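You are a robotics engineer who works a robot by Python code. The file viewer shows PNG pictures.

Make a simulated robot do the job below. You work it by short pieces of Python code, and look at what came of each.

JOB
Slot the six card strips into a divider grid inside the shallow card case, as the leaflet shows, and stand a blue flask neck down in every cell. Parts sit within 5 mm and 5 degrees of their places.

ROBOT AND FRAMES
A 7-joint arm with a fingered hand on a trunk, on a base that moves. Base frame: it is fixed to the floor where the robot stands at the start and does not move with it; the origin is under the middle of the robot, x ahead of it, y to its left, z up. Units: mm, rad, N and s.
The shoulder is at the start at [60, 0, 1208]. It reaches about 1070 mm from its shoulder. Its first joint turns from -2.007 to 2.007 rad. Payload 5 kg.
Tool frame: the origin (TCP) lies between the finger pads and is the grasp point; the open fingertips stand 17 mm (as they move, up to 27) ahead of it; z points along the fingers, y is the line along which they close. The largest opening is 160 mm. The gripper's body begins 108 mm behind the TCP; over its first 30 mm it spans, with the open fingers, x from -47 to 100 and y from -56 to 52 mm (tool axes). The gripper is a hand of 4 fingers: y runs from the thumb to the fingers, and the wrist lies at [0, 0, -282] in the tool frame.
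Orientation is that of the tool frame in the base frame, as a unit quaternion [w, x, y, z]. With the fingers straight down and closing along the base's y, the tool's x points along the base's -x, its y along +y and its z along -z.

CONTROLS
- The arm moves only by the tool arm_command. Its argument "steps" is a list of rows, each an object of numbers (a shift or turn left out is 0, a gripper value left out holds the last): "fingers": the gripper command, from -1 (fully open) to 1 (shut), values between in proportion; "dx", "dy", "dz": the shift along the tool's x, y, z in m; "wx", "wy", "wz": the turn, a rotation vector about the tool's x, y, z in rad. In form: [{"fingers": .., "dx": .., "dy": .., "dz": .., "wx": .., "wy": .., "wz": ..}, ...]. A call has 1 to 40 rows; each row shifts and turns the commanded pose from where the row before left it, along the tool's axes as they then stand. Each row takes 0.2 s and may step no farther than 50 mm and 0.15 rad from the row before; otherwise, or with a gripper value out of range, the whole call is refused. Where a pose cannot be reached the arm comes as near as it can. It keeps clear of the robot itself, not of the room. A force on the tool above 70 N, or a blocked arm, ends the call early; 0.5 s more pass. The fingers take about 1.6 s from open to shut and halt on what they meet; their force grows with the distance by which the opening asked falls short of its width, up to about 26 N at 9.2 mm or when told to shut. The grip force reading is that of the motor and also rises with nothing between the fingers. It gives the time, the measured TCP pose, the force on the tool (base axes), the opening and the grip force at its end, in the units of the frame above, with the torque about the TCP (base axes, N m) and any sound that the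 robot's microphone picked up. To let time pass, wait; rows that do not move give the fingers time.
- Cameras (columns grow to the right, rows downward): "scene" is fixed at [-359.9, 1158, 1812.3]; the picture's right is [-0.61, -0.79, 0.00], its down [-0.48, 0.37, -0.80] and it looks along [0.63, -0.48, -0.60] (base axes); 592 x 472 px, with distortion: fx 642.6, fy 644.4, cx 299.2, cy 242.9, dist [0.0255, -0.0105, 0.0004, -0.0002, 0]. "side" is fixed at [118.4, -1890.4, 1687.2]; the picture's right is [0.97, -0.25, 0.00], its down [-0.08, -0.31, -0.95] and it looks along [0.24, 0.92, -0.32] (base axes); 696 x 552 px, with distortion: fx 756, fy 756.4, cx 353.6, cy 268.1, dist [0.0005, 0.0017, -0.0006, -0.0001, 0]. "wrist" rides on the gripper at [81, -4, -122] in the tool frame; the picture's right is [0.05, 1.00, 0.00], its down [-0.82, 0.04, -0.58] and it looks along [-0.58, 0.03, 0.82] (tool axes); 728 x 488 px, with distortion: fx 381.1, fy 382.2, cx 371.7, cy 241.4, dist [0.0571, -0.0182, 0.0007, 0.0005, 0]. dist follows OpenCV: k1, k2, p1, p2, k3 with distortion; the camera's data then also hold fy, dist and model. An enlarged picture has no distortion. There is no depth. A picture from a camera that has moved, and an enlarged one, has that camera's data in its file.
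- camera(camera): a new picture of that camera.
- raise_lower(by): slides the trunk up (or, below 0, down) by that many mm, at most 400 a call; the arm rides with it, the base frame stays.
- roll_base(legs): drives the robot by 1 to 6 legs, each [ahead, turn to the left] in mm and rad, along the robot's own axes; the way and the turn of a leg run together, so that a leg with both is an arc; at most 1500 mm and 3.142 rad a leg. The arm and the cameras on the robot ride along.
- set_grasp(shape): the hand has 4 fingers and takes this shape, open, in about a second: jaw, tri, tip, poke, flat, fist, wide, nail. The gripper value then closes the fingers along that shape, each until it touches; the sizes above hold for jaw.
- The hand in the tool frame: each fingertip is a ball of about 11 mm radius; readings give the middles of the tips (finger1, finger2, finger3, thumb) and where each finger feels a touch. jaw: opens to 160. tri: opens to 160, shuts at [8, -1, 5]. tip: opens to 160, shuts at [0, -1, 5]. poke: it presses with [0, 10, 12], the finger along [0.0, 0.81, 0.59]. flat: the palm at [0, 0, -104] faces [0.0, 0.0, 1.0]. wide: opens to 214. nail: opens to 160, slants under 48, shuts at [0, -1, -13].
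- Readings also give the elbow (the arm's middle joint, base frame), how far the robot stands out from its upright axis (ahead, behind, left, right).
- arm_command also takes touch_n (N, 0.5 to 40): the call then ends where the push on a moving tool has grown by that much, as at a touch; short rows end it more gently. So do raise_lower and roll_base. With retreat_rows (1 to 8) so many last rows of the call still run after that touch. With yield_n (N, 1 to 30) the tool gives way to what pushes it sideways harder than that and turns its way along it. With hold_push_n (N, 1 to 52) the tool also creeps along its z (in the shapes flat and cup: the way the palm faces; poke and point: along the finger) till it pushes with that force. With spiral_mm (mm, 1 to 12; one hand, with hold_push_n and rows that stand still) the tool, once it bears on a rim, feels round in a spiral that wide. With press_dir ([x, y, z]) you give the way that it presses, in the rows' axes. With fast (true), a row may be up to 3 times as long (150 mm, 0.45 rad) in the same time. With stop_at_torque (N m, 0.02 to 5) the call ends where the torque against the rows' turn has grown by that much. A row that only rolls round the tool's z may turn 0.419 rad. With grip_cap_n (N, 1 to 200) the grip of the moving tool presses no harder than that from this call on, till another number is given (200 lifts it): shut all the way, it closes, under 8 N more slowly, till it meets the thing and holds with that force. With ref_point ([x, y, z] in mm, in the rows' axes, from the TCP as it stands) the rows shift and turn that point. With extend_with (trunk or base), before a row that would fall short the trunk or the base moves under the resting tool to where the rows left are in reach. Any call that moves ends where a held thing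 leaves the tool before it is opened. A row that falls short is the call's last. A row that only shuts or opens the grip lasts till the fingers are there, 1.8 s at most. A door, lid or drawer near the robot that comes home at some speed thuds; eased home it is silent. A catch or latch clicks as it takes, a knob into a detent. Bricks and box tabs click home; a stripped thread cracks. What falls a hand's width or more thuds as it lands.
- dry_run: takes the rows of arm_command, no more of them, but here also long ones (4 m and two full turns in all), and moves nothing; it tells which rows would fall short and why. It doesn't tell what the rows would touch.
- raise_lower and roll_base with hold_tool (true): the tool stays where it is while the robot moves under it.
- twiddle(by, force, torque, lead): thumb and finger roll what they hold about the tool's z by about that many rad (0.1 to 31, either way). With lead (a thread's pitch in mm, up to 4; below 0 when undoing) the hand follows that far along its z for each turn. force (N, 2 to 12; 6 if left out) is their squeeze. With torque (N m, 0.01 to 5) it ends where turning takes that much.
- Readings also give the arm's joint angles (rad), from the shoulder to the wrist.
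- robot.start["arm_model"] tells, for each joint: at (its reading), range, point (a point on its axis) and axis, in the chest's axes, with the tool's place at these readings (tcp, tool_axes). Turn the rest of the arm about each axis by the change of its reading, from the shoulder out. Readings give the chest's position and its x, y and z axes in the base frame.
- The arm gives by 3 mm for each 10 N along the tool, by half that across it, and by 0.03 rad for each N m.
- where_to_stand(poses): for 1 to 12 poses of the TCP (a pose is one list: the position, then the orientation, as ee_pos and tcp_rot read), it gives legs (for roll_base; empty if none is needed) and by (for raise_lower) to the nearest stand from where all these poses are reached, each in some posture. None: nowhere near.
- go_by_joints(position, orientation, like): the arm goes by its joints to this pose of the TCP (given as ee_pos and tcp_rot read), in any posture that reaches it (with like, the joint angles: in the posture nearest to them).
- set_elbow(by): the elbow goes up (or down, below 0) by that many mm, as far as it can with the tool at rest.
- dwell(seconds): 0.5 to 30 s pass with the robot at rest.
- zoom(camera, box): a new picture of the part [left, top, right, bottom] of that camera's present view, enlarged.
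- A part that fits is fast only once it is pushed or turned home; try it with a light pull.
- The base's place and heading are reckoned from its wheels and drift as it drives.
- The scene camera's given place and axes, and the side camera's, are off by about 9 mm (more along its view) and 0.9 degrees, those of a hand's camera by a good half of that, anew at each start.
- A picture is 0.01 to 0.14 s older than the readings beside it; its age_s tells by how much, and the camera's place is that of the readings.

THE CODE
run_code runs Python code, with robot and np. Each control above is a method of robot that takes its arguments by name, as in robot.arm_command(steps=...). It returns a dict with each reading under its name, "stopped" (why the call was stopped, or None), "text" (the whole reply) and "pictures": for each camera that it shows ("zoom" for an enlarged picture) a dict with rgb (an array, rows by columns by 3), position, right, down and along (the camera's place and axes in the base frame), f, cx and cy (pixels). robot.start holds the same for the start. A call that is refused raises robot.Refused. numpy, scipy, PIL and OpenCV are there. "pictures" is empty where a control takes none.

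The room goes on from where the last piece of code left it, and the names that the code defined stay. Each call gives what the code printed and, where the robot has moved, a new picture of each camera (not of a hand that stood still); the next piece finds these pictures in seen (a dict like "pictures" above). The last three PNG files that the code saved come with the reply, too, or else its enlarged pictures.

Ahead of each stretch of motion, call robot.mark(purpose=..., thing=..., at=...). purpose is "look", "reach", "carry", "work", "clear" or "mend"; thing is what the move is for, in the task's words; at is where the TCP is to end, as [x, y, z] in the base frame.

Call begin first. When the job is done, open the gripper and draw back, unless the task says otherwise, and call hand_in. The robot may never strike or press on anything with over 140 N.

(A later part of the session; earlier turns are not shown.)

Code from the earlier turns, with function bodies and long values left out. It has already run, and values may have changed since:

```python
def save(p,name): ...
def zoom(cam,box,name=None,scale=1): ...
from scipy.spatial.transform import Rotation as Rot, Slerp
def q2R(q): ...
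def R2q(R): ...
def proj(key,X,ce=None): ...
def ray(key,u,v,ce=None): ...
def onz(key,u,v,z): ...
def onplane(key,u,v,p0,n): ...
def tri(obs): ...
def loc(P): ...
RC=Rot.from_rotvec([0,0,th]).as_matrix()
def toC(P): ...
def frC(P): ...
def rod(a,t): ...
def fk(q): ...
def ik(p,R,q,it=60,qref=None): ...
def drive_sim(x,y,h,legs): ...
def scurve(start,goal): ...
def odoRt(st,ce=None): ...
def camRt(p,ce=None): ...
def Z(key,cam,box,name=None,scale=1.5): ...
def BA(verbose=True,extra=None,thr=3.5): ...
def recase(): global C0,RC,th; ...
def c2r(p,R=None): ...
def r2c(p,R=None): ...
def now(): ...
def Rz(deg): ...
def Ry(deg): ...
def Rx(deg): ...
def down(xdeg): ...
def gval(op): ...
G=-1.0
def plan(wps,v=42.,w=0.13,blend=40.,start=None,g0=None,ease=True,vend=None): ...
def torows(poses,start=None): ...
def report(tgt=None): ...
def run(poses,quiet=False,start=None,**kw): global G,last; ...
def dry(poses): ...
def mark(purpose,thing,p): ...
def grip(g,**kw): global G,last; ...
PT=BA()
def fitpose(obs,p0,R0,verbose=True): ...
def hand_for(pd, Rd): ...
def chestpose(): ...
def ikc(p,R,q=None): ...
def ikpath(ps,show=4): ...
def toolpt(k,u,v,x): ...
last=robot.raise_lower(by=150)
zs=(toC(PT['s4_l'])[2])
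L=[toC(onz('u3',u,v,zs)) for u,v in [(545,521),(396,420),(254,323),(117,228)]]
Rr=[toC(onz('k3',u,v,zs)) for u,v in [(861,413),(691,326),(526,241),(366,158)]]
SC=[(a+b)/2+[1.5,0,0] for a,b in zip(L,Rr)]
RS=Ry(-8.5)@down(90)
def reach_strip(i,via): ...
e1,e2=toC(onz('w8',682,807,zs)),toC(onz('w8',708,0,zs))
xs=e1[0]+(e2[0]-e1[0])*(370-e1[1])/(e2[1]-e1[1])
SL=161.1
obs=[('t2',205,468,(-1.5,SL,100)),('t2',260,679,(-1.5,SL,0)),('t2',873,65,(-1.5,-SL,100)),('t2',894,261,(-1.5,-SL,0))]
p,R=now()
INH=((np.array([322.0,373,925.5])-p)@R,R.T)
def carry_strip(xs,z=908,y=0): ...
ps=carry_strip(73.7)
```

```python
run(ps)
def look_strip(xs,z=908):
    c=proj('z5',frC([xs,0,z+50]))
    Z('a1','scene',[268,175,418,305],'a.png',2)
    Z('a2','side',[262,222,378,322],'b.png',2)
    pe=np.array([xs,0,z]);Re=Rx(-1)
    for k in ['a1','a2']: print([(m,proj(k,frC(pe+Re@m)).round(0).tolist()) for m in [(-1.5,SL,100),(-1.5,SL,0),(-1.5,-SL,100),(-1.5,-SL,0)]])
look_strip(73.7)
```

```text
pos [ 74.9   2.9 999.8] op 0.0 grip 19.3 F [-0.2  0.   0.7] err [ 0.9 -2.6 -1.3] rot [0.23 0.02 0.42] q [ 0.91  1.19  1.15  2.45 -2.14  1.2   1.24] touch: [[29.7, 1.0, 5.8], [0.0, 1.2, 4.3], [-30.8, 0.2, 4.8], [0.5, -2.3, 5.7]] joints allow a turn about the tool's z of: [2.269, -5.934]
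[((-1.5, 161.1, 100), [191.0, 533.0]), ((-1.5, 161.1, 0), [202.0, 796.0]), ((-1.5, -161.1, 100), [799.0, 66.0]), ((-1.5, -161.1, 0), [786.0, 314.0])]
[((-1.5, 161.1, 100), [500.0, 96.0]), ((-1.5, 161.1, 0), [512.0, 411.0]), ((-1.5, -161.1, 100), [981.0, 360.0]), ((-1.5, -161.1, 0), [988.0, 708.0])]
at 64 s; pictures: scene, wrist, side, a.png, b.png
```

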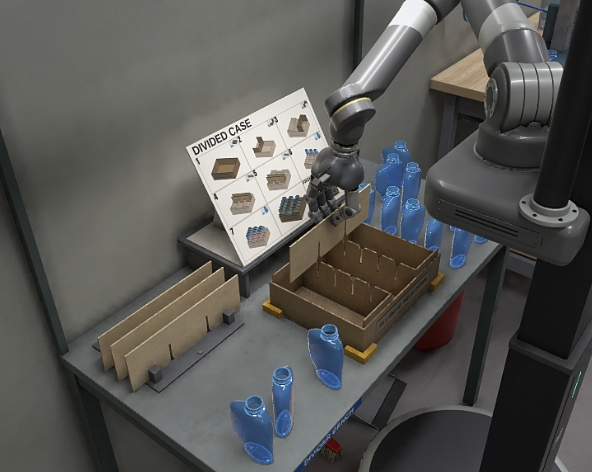

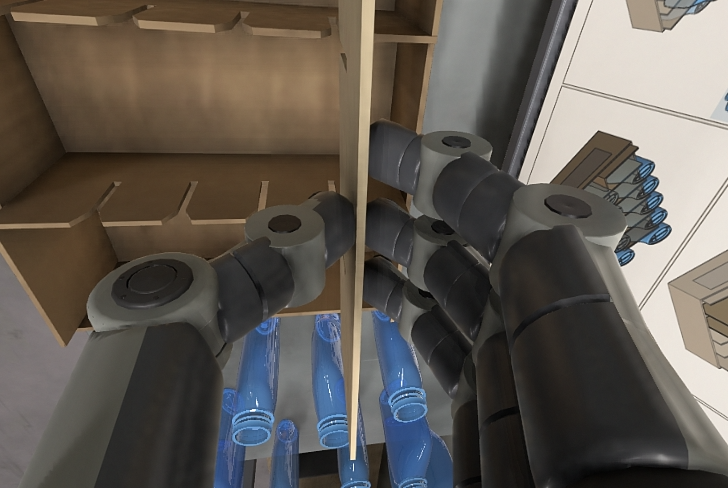

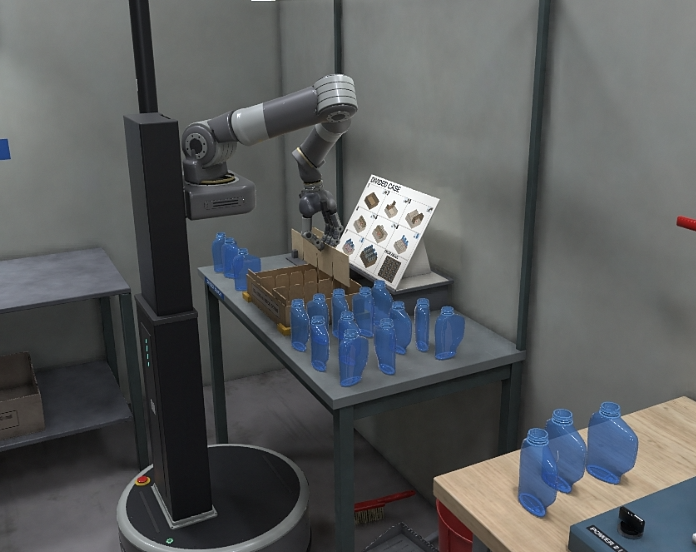

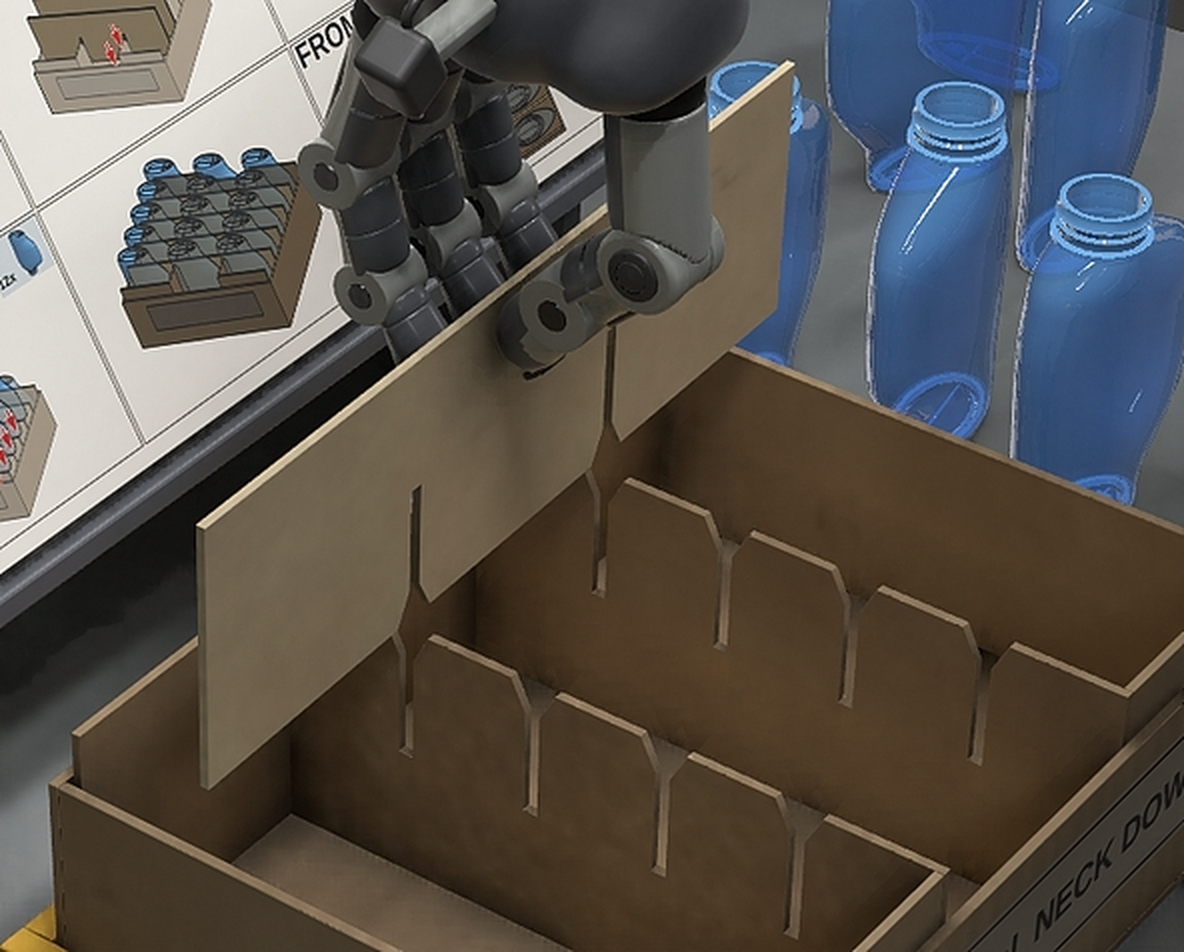

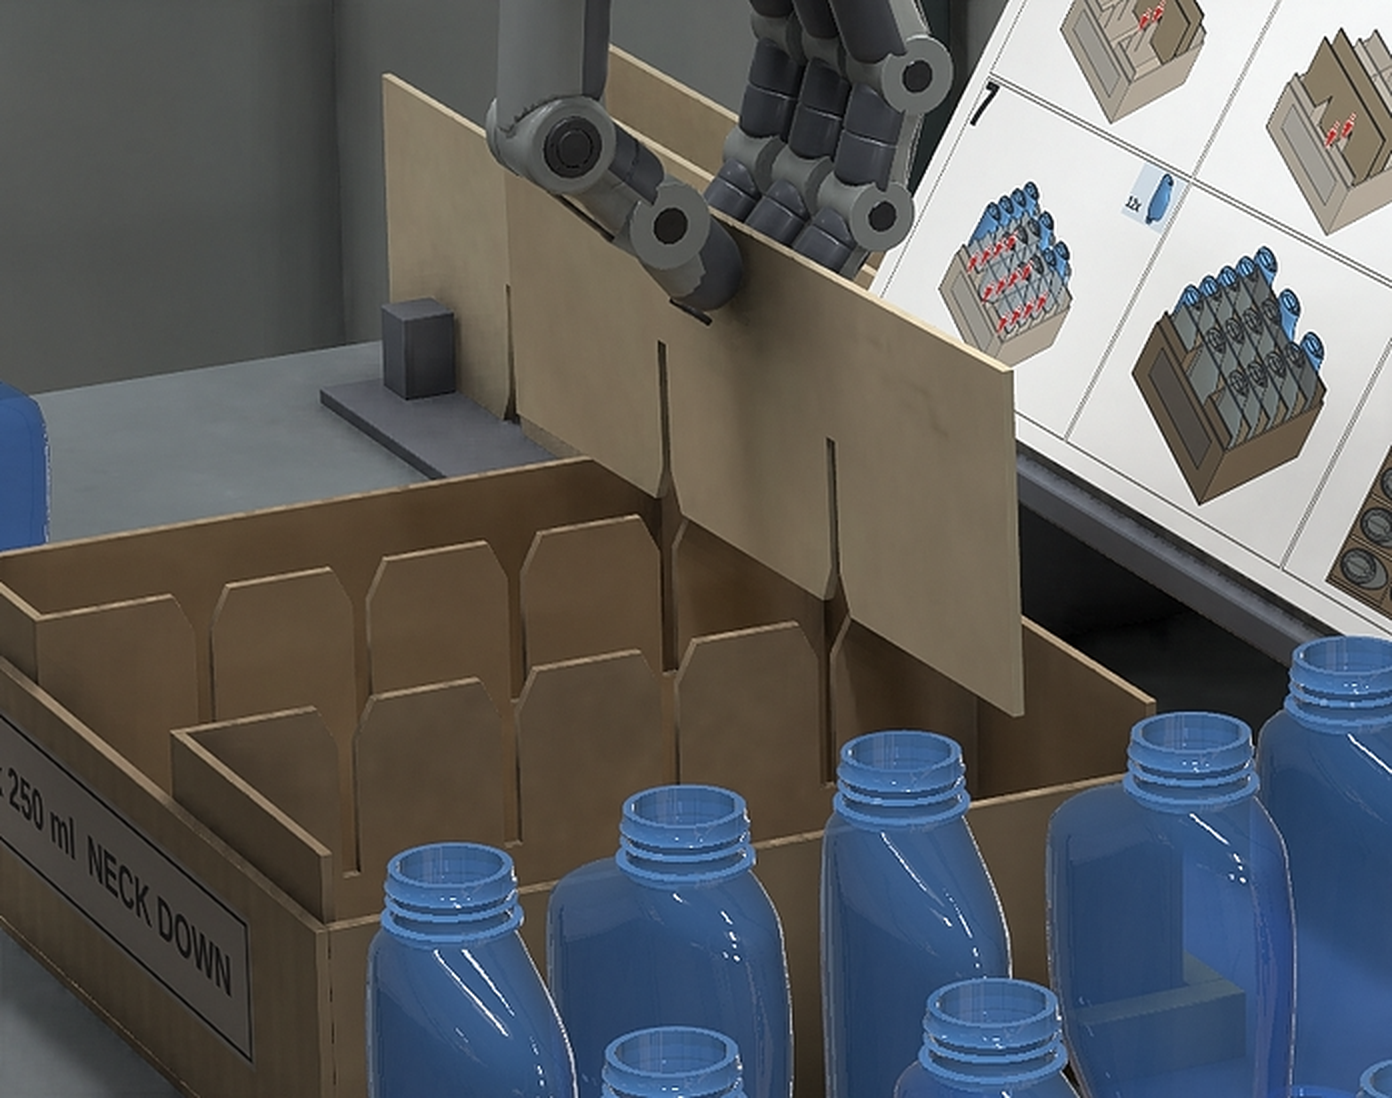

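```python
obs=[('a1',205,531,(-1.5,SL,100)),('a1',209,790,(-1.5,SL,0)),('a1',795,65,(-1.5,-SL,100)),('a1',778,309,(-1.5,-SL,0)),
('a2',1004,374,(-1.5,-SL,100)),('a2',1014,717,(-1.5,-SL,0)),('a2',518,418,(-1.5,SL,0)),('a1',415,487,(-1.5,54.5,50.5)),('a2',661,342,(-1.5,54.5,50.5)),('a2',830,439,(-1.5,-54.5,50.5))]
pS,RSs=fitpose(obs,np.array([74,0,908.]),np.eye(3))
for m in [(0,SL,0),(0,-SL,0)]: print(m,pS+RSs@m)
print('slots',toC(tri([('a1',406,750),('a2',670,673)])),toC(tri([('a1',599,592),('a2',831,784)])))
```

```text
fit p [ 76.92  -3.67 906.55] rot [-0.62 -1.07  1.05] res [ 0. -2.  0.  1. -0. -2. -1.  0. -2. -3. -0.  0. -0. -3.  1.  3.  1.  3.  1.  3.]
(0, 161.1, 0) [ 73.98 157.4  904.77]
(0, -161.1, 0) [  79.86 -164.73  908.33]
slots [ 74.81  53.85 853.05] [ 74.9  -54.82 852.94]
at 64 s; pictures: none, as the robot has not moved
```

```python
def insert_strip(xs,pS,RSs,tn=4.5):
    global INH
    p,R=now(); INH=((pS-p)@R,R.T@RSs)
    seq=[([(xs+pS[0])/2,(pS[1]-1)/2,pS[2]-1],Rot.from_rotvec((Rot.from_matrix(RSs).as_rotvec()+[-0.0175,0,0])/2).as_matrix()),([xs,-1,pS[2]-4],Rx(-1)),([xs,-1,896],Rx(-1)),([xs,-1,890],Rx(-1)),([xs,-0.9,886],Rx(-1)),([xs,0.1,884.5],Rx(-1)),([xs,0.1,881],Rx(-0.7)),([xs,-0.1,876],Rx(-0.2))]
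    seq+=[([xs,-0.2,876-8.3*i],np.eye(3)) for i in range(1,10)]
    run([hand_for(a,b)+(G,) for a,b in seq],touch_n=tn)
    p,R=now(); print('strip at',p+R@INH[0],last['moment'])
def report(tgt=None):
    p,R=now(); s='pos %s op %.1f grip %.1f F %s'%(p.round(1),last['opening'],last['grip_force'],(RC.T@np.array(last['force'])).round(1))
    if tgt is not None: s+=' err %s rot %s'%((p-tgt[0]).round(1),np.degrees(Rot.from_matrix(R@tgt[1].T).as_rotvec()).round(1))
    s+=' q %s'%np.array(last['joint angles'])
    if last['stopped']: s+=' STOPPED: %s'%last['stopped'][:110]
    ex=[k+': '+str(last[k]) for k in last if k not in robot.start and k not in('pictures','mean force') and not k.startswith(('joints allow','stopped in'))]
    print(s,*ex)
insert_strip(74.3,pS,RSs)
Z('a1','scene',[262,200,412,325],'a.png',1.5)
```

```text
pos [ 76.    6.2 896.9] op 0.0 grip 19.9 F [ 0.7 -0.5  1.5] err [1.8 0.8 2.3] rot [-0.3  0.1 -0. ] q [ 0.8   1.38  0.92  2.33 -2.38  1.16  1.35] STOPPED: stopped in row 17: the force on the tool changed by as much as was asked; the commanded pose now lies on the r touch: [[29.5, 0.4, 6.1], [0.2, 0.4, 4.6], [-30.2, 1.3, 4.9], [-0.7, -1.3, 5.1]]
strip at [ 75.92   0.06 803.6 ] [0.06, -0.03, 0.01]
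at 70 s; pictures: scene, wrist, side, a.png
```

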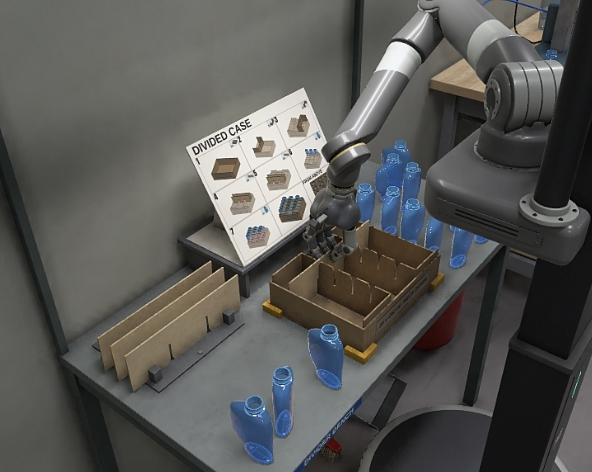

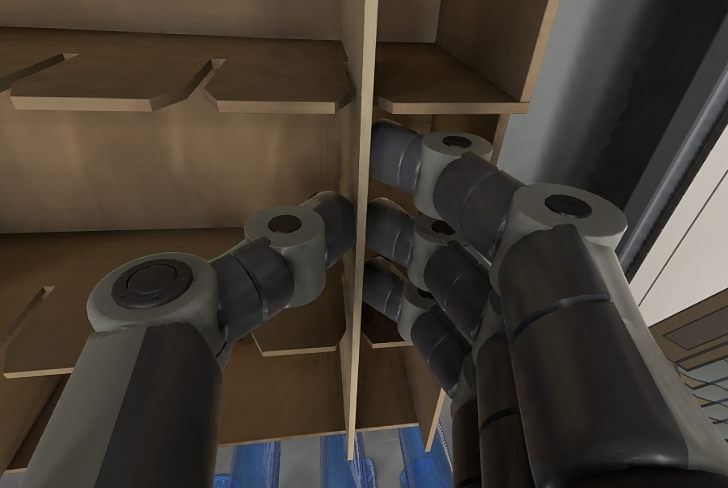

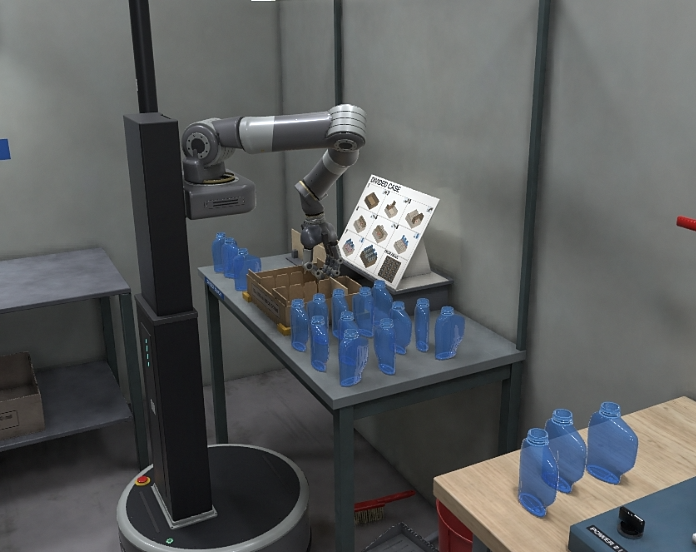

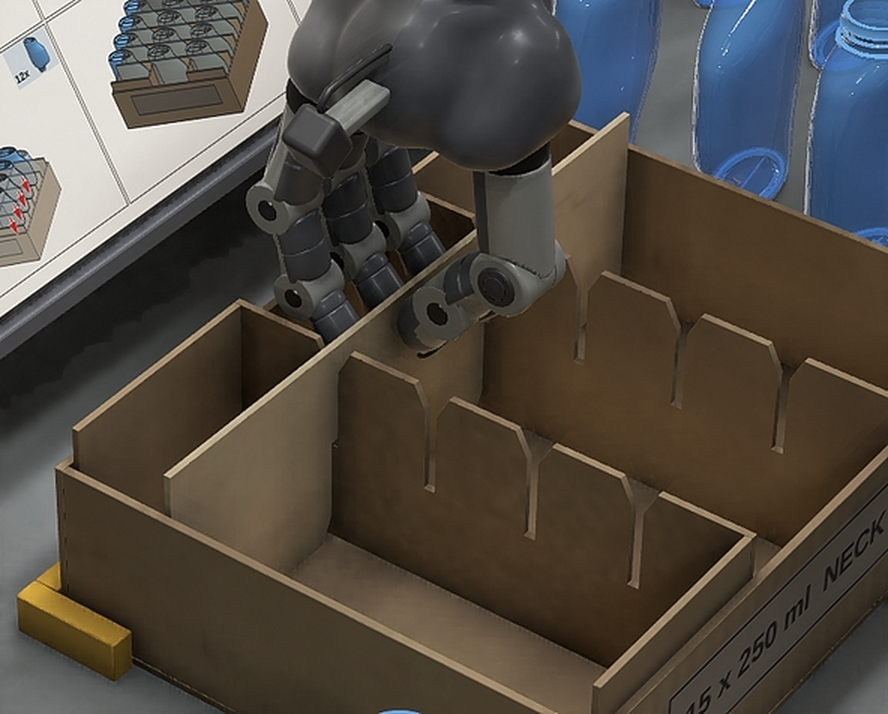

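```python
INH_S=INH; print(INH_S[0],np.degrees(Rot.from_matrix(INH_S[1]@RS.T@np.eye(3)).as_rotvec()))
def fetch_strip(i):
    p,R=now(); c=SC[i]
    ps=plan([(p+[-3,0,55],None,gval(14),25),([min(c[0]-60,130),280,975],RS,None,90),([c[0]-3,c[1]-5,965],RS,None,25),([c[0]+1,c[1]+1,928],RS,None)],g0=gval(14))
    mark('clear','flat card strip',p+[-3,0,55])
    grip(gval(14))
    mark('reach','flat card strip',[c[0],c[1],899])
    run(ps)
    Z('w8','wrist',[250,0,490,488],'a.png',1.5)
fetch_strip(2)
```

```text
[ -5.38 -12.09  92.56] [ 7.61  8.66 -0.03]
pos [ 74.7   4.  897.2] op 13.7 grip 0.1 F [-0.4  0.6  0.4] q [ 0.8   1.38  0.92  2.33 -2.38  1.16  1.35]
pos [279.1 370.4 928.7] op 14.4 grip 0.1 F [-0.1  0.5  0.6] err [ 1.4 -1.1  0.7] rot [ 0.   0.2 -0.4] q [-0.14  1.57  1.16  1.15 -1.94  1.37  0.93]
at 74 s; pictures: scene, wrist, side, a.png
```

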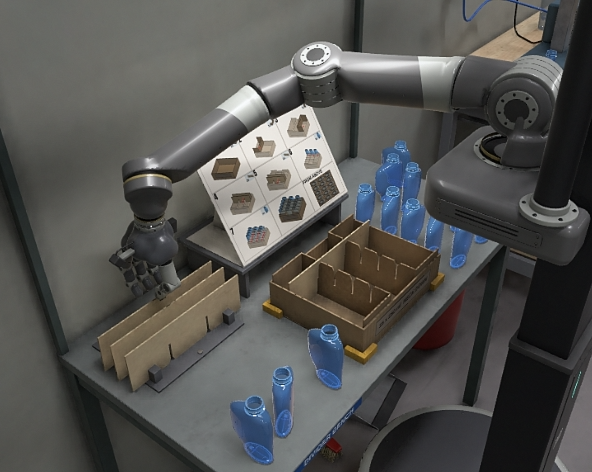

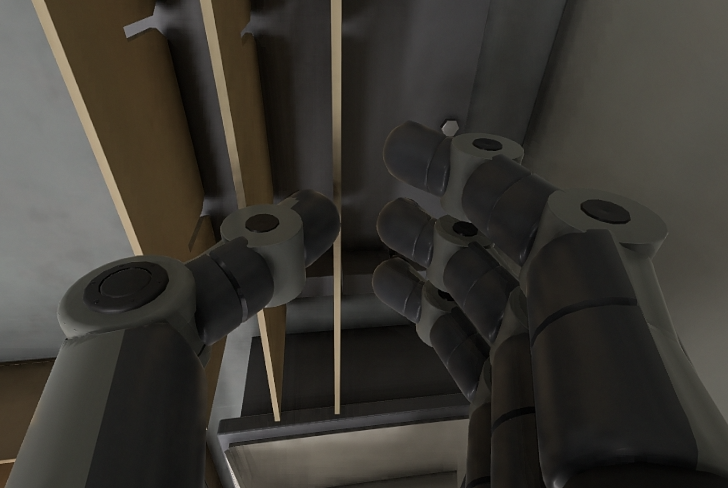

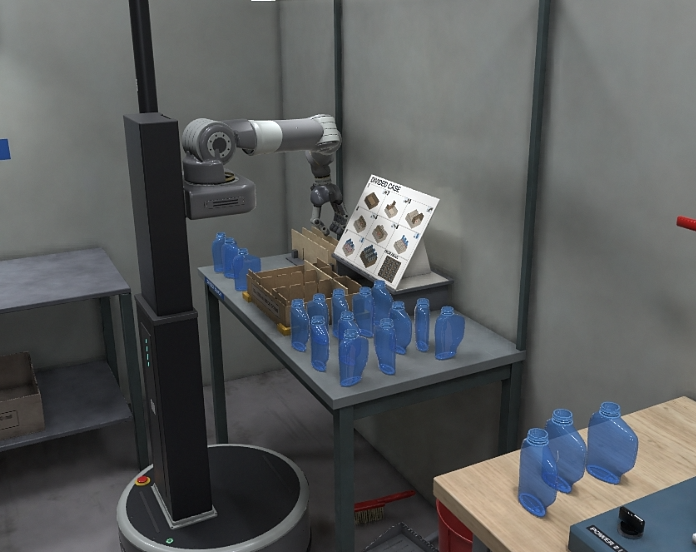

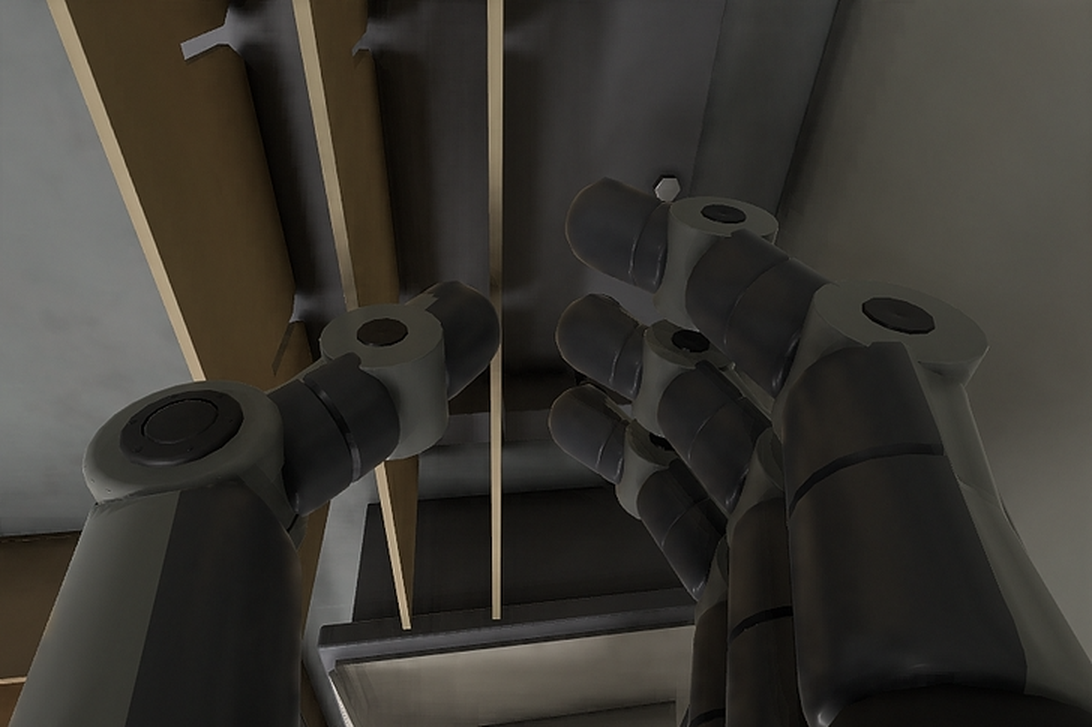

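```python
def pick_strip(u1,v1,u2,v2):
    e1,e2=toC(onz('w8',u1,v1,zs)),toC(onz('w8',u2,v2,zs)); print(e1,e2)
    xs=e1[0]+(e2[0]-e1[0])*(370-e1[1])/(e2[1]-e1[1]); yaw=np.degrees(np.arctan2(-(e2[0]-e1[0]),e2[1]-e1[1]))
    p,R=now(); Rg=Rz(yaw)@RS
    run(plan([([xs+0.4,e1[1]+161.5,p[2]-10],Rg,None,4),([xs+0.4,e1[1]+162,899.5],Rg,None)],v=10,ease=False),touch_n=4)
    if last['stopped']: return False
    grip(1,grip_cap_n=20); return True
def carry_strip(xs,z=909,y=-1):
    global INH
    INH=INH_S
    p,R=now(); ps_=p+R@INH[0]
    w0=(p+[0,0,122],R); w1=hand_for([min(ps_[0]-50,max(xs+30,60)),ps_[1]-15,932],np.eye(3)); w2=hand_for([xs,y+10,935],Rx(-0.5)); w3=hand_for([xs,y,z],Rx(-1.0))
    return plan([w0+(None,14),w1+(None,100),w2+(None,25),w3+(None,)])
if pick_strip(497,619,495,0):
    ps=carry_strip(25); ikpath(ps,6)
    print([(pp+RR@(INH[0]+INH[1]@np.array([0,-SL,0]))).round(0).tolist() for pp,RR,g in ps][:10])
    mark('carry','flat card strip',[25,0,898])
    run(ps)
    Z('a1','scene',[280,185,430,315],'a.png',2)
    Z('a2','side',[250,222,366,322],'b.png',1.5)
    for k in ['a1','a2']: print([(m,proj(k,frC(np.array([25,-1,909])+Rx(-1)@m)).round(0).tolist()) for m in [(-1.5,SL,100),(-1.5,SL,0),(-1.5,-SL,100),(-1.5,-SL,0)]])
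```

```text
[272.42 208.62 906.5 ] [272.06 443.67 906.5 ]
pos [274.4 372.  901. ] op 14.5 grip 0.0 F [0.8 0.5 2.6] err [1.9 1.3 1.5] rot [-0.1 -0.6  0.1] q [-0.14  1.62  1.16  1.14 -1.98  1.34  0.96] touch: [None, None, None, [-0.3, -45.6, -12.2]]
pos [274.1 372.2 899.6] op 0.0 grip 20.3 F [ 0.1  0.3 -0.3] q [-0.14  1.62  1.16  1.14 -1.98  1.34  0.96] touch: [[30.0, 1.1, 5.5], [0.4, 1.7, 5.5], [-30.0, -0.1, 5.7], [-0.4, -3.0, 4.1]]
0 [274. 372. 913.] [-0.14  1.6   1.16  1.15 -1.97  1.35  0.95] 0.0
6 [ 142.  362. 1024.] [-0.01  1.37  1.25  1.68 -1.98  1.49  1.26] 0.0
12 [  40.  160. 1027.] [ 0.48  1.26  1.27  2.36 -2.09  1.41  1.49] 0.0
16 [  25.   12. 1015.] [ 0.92  1.19  1.2   2.57 -2.17  1.27  1.34] 0.003
17 [  25.    6. 1002.] [ 0.92  1.2   1.15  2.56 -2.21  1.26  1.35] 0.0
[[279.0, 206.0, 820.0], [279.0, 206.0, 848.0], [279.0, 206.0, 890.0], [271.0, 205.0, 928.0], [228.0, 202.0, 929.0], [186.0, 199.0, 930.0], [144.0, 195.0, 931.0], [103.0, 182.0, 931.0], [72.0, 155.0, 932.0], [55.0, 117.0, 933.0]]
pos [  26.8   21.3 1018.4] op 0.0 grip 19.7 F [ 0.5  0.3 -0.1] err [ 2.  15.1 16.2] rot [ 0.6  0.1 -0. ] q [ 0.91  1.19  1.22  2.56 -2.15  1.28  1.33] touch: [[31.0, 2.2, 5.1], [-0.4, 1.5, 5.0], [-30.1, -0.5, 5.3], [0.2, -2.4, 5.2]] out of reach, approached as far as the arm can: row 17 (row 17: joint 4 at its end (1 is at the shoulder); short by 9.0 mm and 0.0 rad)
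[((-1.5, 161.1, 100), [238.0, 516.0]), ((-1.5, 161.1, 0), [243.0, 781.0]), ((-1.5, -161.1, 100), [837.0, 35.0]), ((-1.5, -161.1, 0), [820.0, 285.0])]
[((-1.5, 161.1, 100), [364.0, 86.0]), ((-1.5, 161.1, 0), [374.0, 324.0]), ((-1.5, -161.1, 100), [714.0, 288.0]), ((-1.5, -161.1, 0), [721.0, 551.0])]
at 81 s; pictures: scene, wrist, side, a.png, b.png
```

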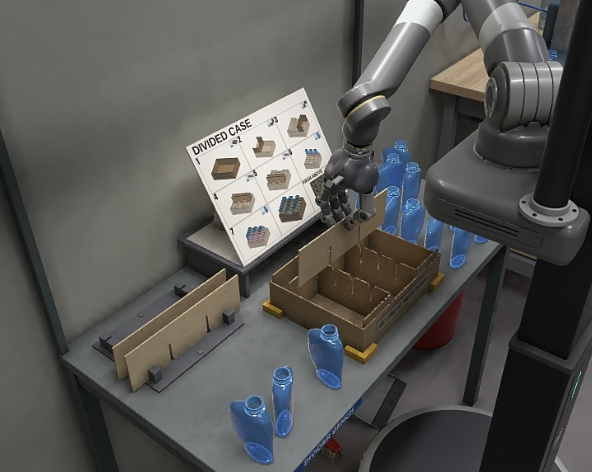

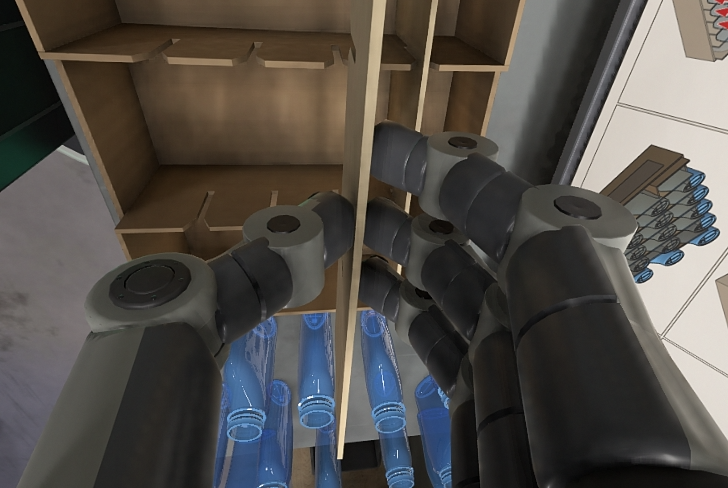

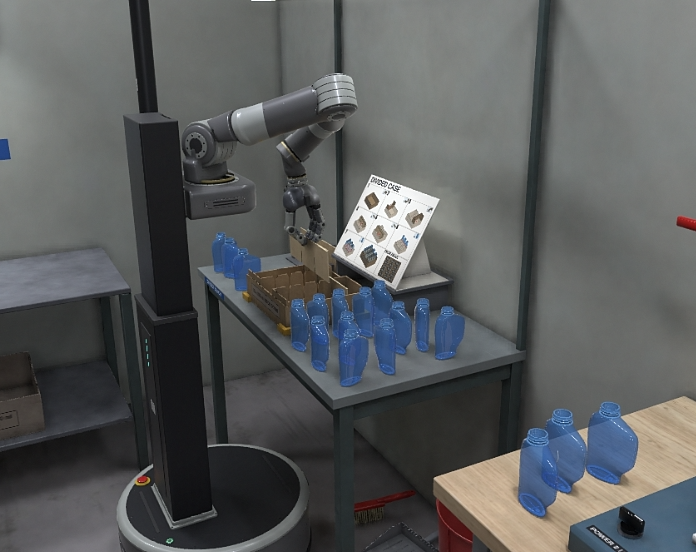

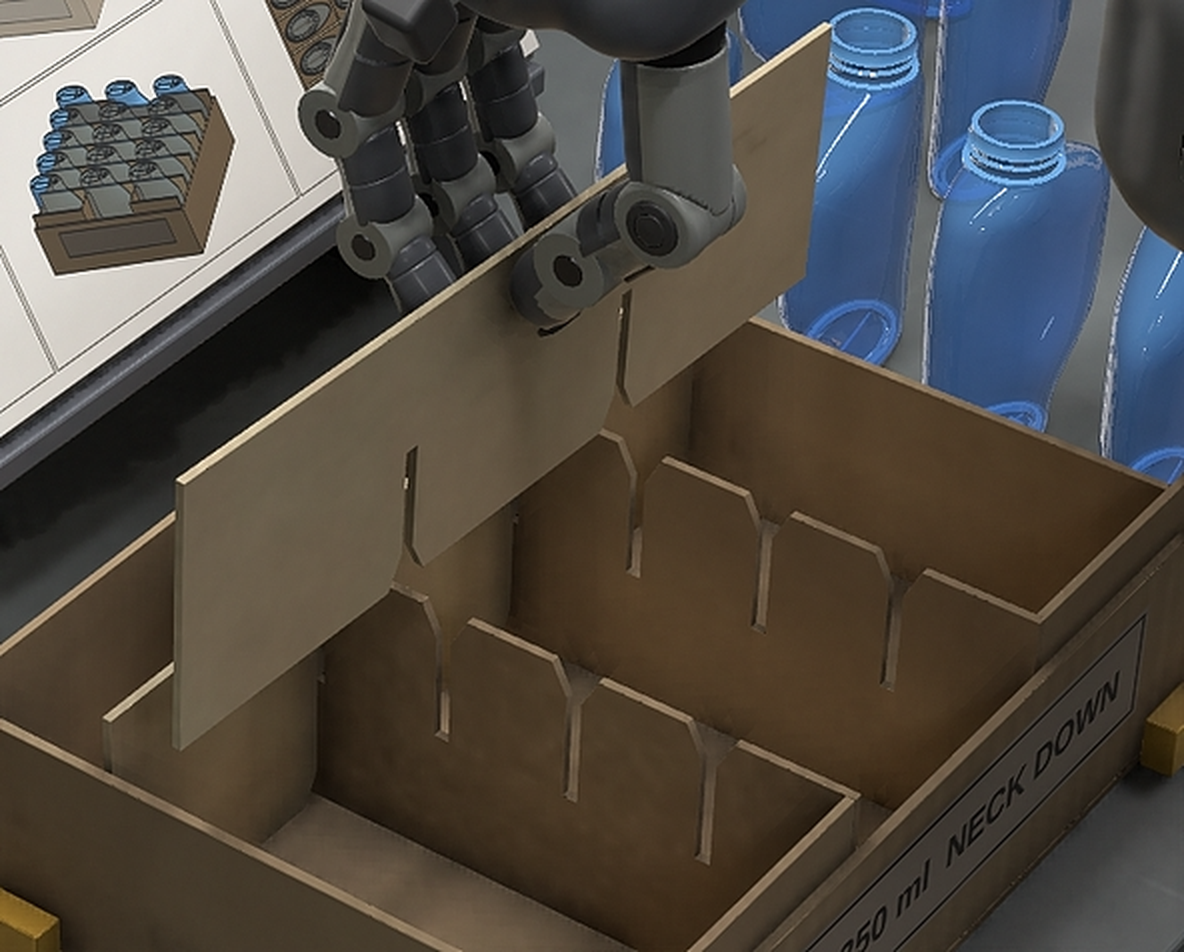

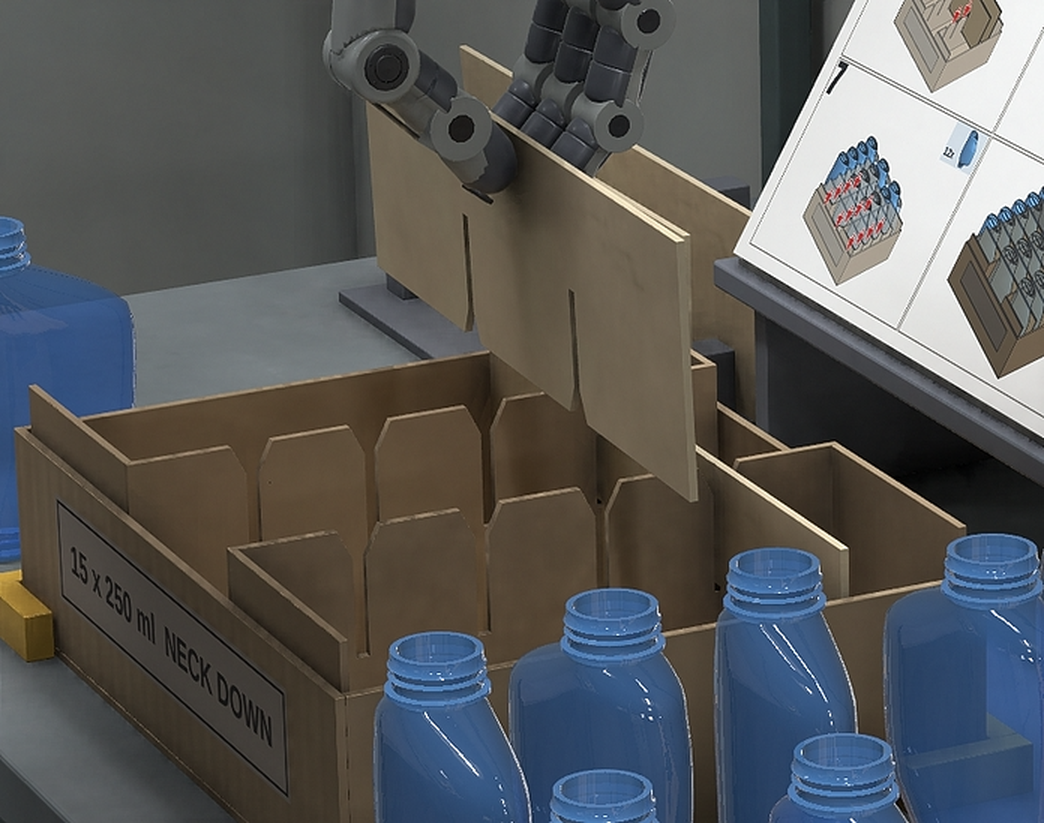

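```python
obs=[('a1',184,486,(-1.5,SL,100)),('a1',181,750,(-1.5,SL,0)),('a1',833,27,(-1.5,-SL,100)),('a1',806,276,(-1.5,-SL,0)),
('a2',682,242,(-1.5,-SL,100)),('a2',690,501,(-1.5,-SL,0)),('a2',378,266,(-1.5,SL,0)),('a1',412,449,(-1.5,54.5,50.5)),('a2',465,215,(-1.5,54.5,50.5)),('a2',571,290,(-1.5,-54.5,50.5))]
pS,RSs=fitpose(obs,np.array([25,15,925.]),np.eye(3))
p,R=now(); INH=((pS-p)@R,R.T@RSs)
Rm=Rot.from_rotvec((Rot.from_matrix(RSs).as_rotvec()+[-0.0175,0,0])/2).as_matrix()
ps=plan([hand_for([(25+pS[0])/2+1,pS[1]*0.6,914],Rm)+(None,6),hand_for([25.2,-1,907],Rx(-1))+(None,)],v=10,w=0.04); ikpath(ps,1)
```

```text
fit p [ 27.98  16.44 925.34] rot [-0.32 -1.89 -2.42] res [ 0. -3. -0.  0. -1. -2. -1.  1. -6. -1. -0.  1. -0.  0.  0.  1.  0.  1.  0.  1.]
0 [  27.   19. 1015.] [ 0.91  1.2   1.21  2.55 -2.15  1.28  1.32] 0.0
1 [  28.   15. 1008.] [ 0.91  1.2   1.19  2.54 -2.15  1.27  1.3 ] 0.0
2 [  27.    8. 1002.] [ 0.92  1.21  1.17  2.54 -2.15  1.25  1.27] 0.0
3 [  27.    5. 1000.] [ 0.92  1.21  1.16  2.53 -2.15  1.25  1.25] 0.0
at 81 s; pictures: none, as the robot has not moved
```

```python
run(ps)
Z('a1','scene',[280,185,430,315],'a.png',2)
Z('a2','side',[250,222,366,322],'b.png',1.5)
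for k in ['a1','a2']: print([(m,proj(k,frC(np.array([25.2,-1,907])+Rx(-1)@m)).round(0).tolist()) for m in [(-1.5,SL,100),(-1.5,SL,0),(-1.5,-SL,100),(-1.5,-SL,0)]])
```

```text
pos [ 25.6   2.5 999.7] op 0.0 grip 19.8 F [-0.6 -0.2  0.1] err [-1.3 -2.5 -0.3] rot [-0.2  0.4 -0.1] q [ 0.92  1.2   1.16  2.54 -2.14  1.25  1.25] touch: [[30.6, 1.9, 5.2], [-0.7, 1.4, 4.8], [-30.2, 0.2, 4.5], [-0.7, -3.8, 5.5]]
[((-1.5, 161.1, 100), [238.0, 521.0]), ((-1.5, 161.1, 0), [243.0, 786.0]), ((-1.5, -161.1, 100), [837.0, 40.0]), ((-1.5, -161.1, 0), [819.0, 289.0])]
[((-1.5, 161.1, 100), [364.0, 91.0]), ((-1.5, 161.1, 0), [375.0, 329.0]), ((-1.5, -161.1, 100), [715.0, 293.0]), ((-1.5, -161.1, 0), [722.0, 556.0])]
at 82 s; pictures: scene, wrist, side, a.png, b.png
```

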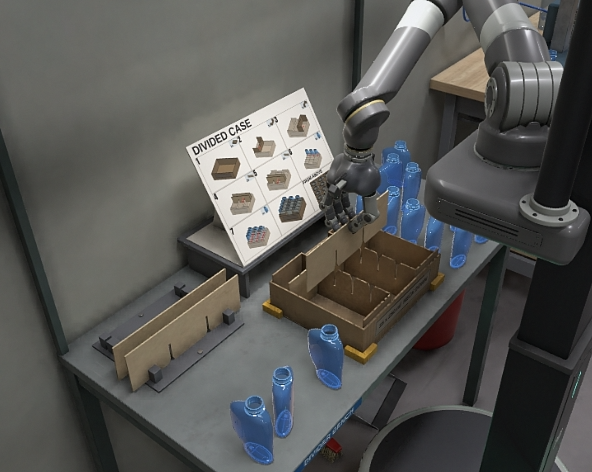

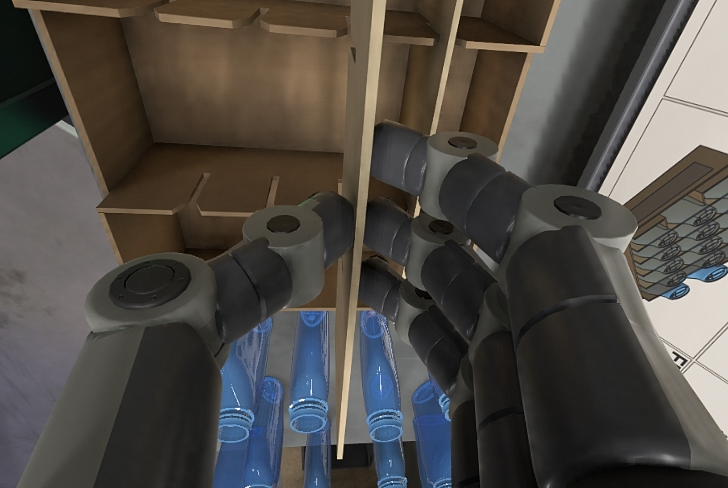

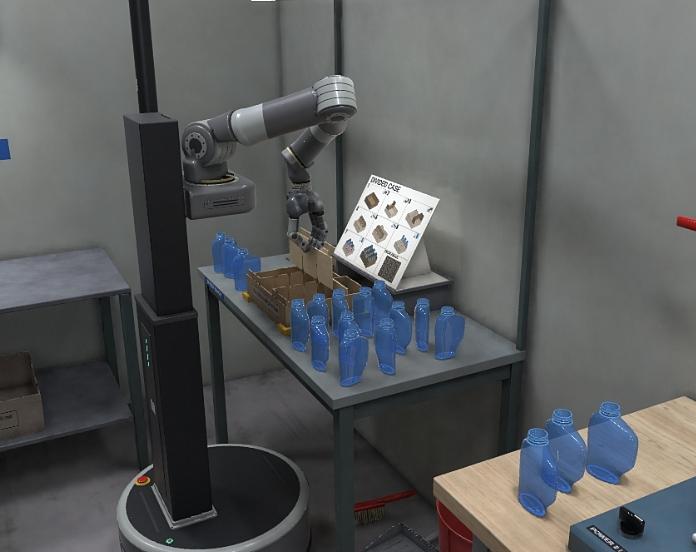

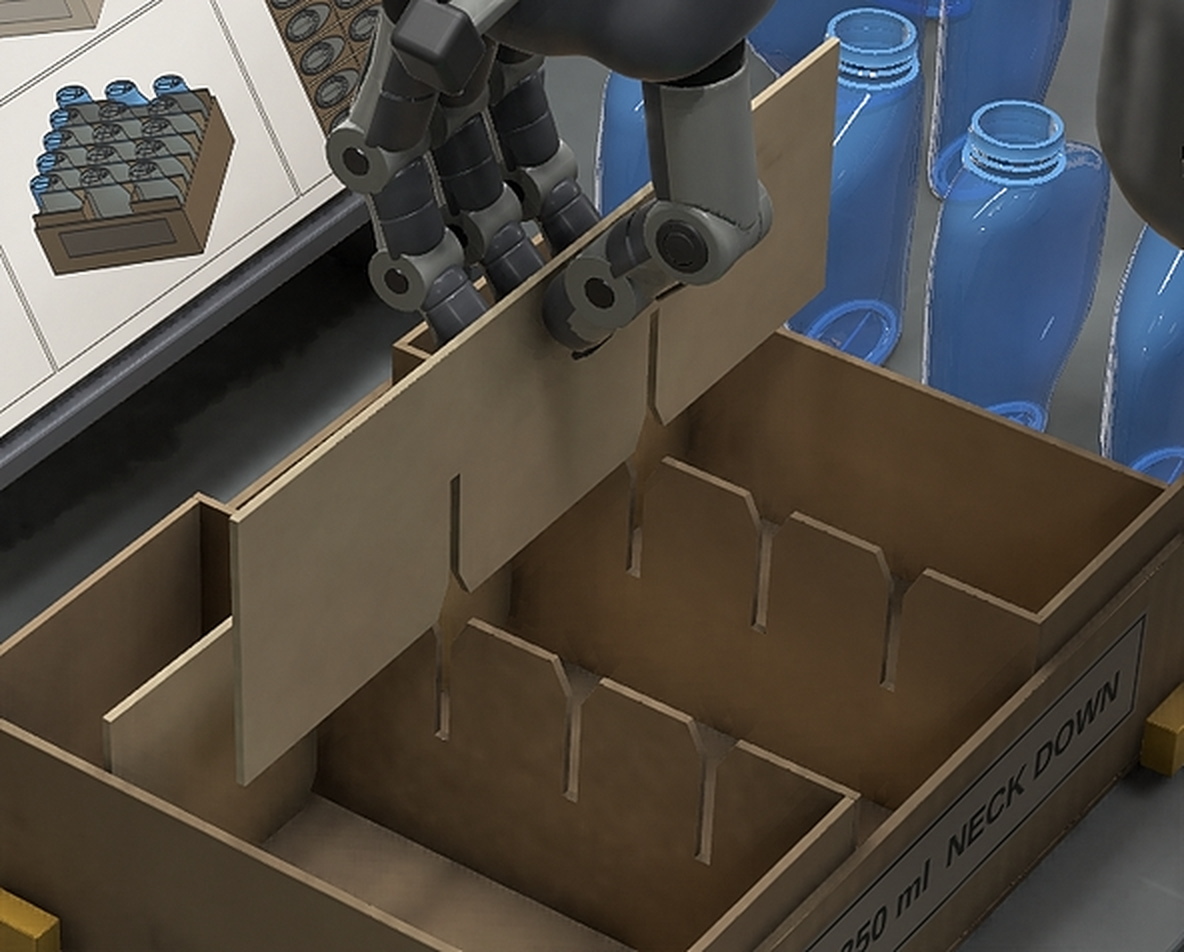

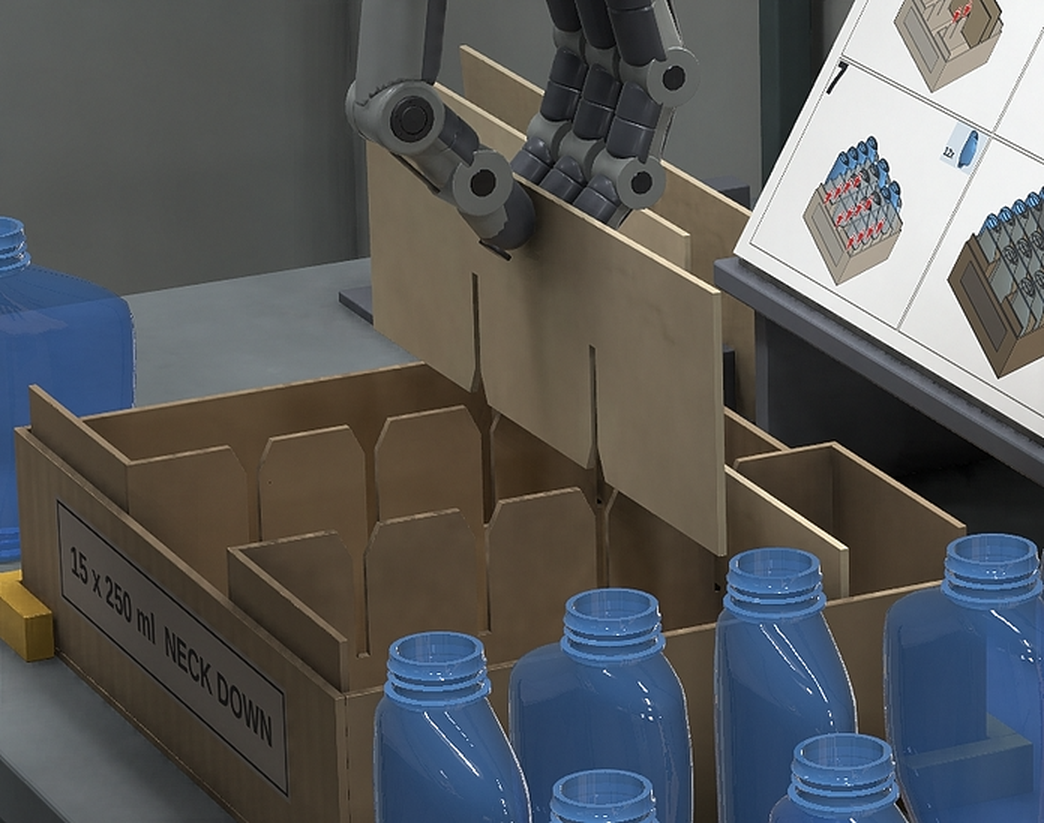

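```python
obs=[('a1',238,521,(-1.5,SL,100)),('a1',245,786,(-1.5,SL,0)),('a1',841,42,(-1.5,-SL,100)),('a1',825,290,(-1.5,-SL,0)),
('a2',712,294,(-1.5,-SL,100)),('a2',719,556,(-1.5,-SL,0)),('a2',374,329,(-1.5,SL,0)),('a1',455,477,(-1.5,54.5,50.5)),('a2',475,274,(-1.5,54.5,50.5)),('a2',592,346,(-1.5,-54.5,50.5))]
pS,RSs=fitpose(obs,np.array([25,0,907.]),np.eye(3))
insert_strip(25.0,pS,RSs)
```

```text
fit p [ 24.15  -1.29 907.18] rot [-1.03  0.16 -0.24] res [ 0. -1. -0. -0. -0. -2. -1. -0. -0. -1. -1.  1.  0. -0.  0.  1. -0.  1. -1.  2.]
pos [ 25.9   3.6 896.6] op 0.0 grip 19.9 F [0.2 0.1 2.5] err [-0.3  1.6  2.7] rot [-0.1 -0.3  0.1] q [ 0.83  1.39  0.89  2.43 -2.44  1.19  1.36] STOPPED: stopped in row 17: the force on the tool changed by as much as was asked; the commanded pose now lies on the r touch: [[30.9, 2.2, 5.0], [-0.1, 0.4, 4.7], [-29.9, -1.1, 4.9], [-0.5, -3.1, 4.1]]
strip at [ 25.15   1.25 804.03] [0.05, -0.01, -0.01]
at 88 s; pictures: scene, wrist, side
```

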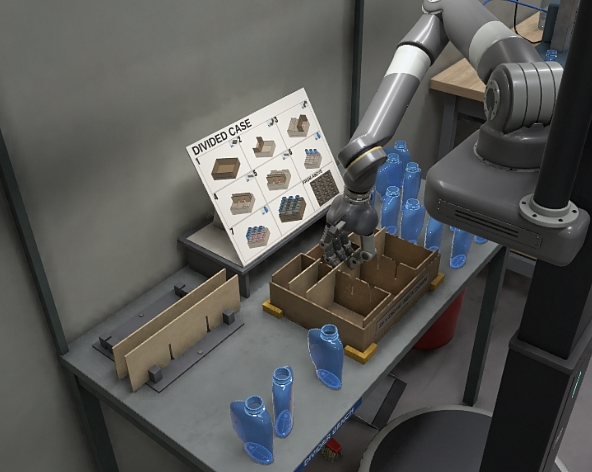

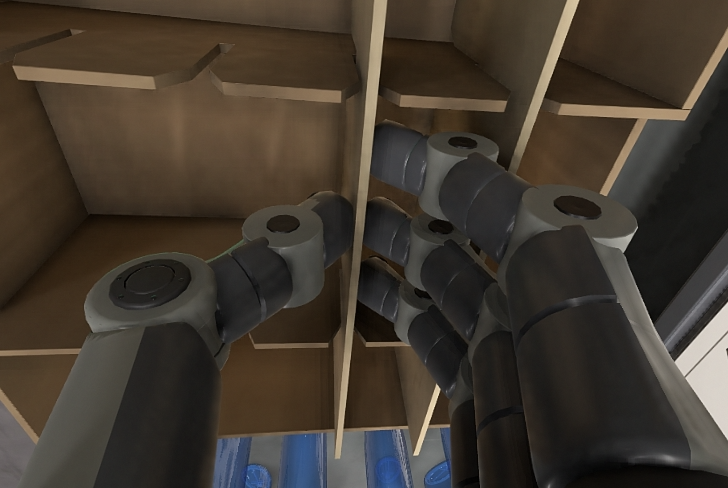

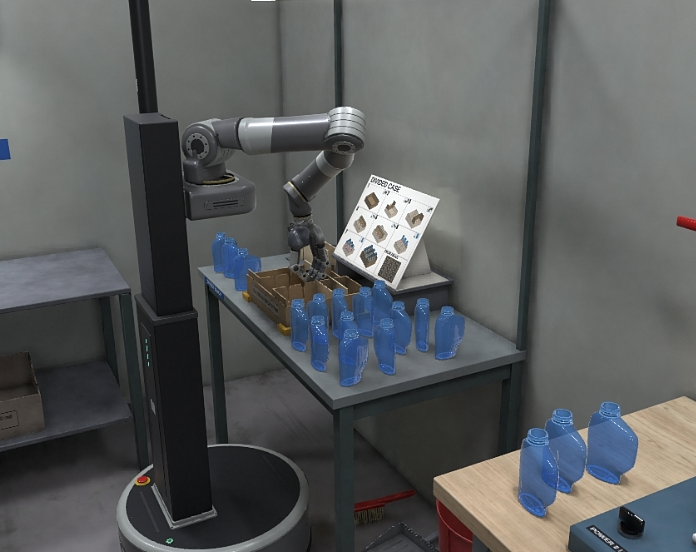

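```python
Z('t2','scene',[100,255,250,395],'b.png',1.5)
fetch_strip(1)
```

```text
pos [ 26.1   3.6 896.3] op 13.9 grip 0.0 F [-0.4 -0.   0.4] q [ 0.83  1.39  0.89  2.43 -2.44  1.19  1.36]
pos [231.9 370.1 927.5] op 13.9 grip 0.1 F [-0.4  0.6  0.1] err [-0.8 -1.5 -0.5] rot [-0.1  0.4 -0.2] q [-0.09  1.55  1.17  1.32 -1.99  1.38  1.07]
at 92 s; pictures: scene, wrist, side, b.png, a.png
```

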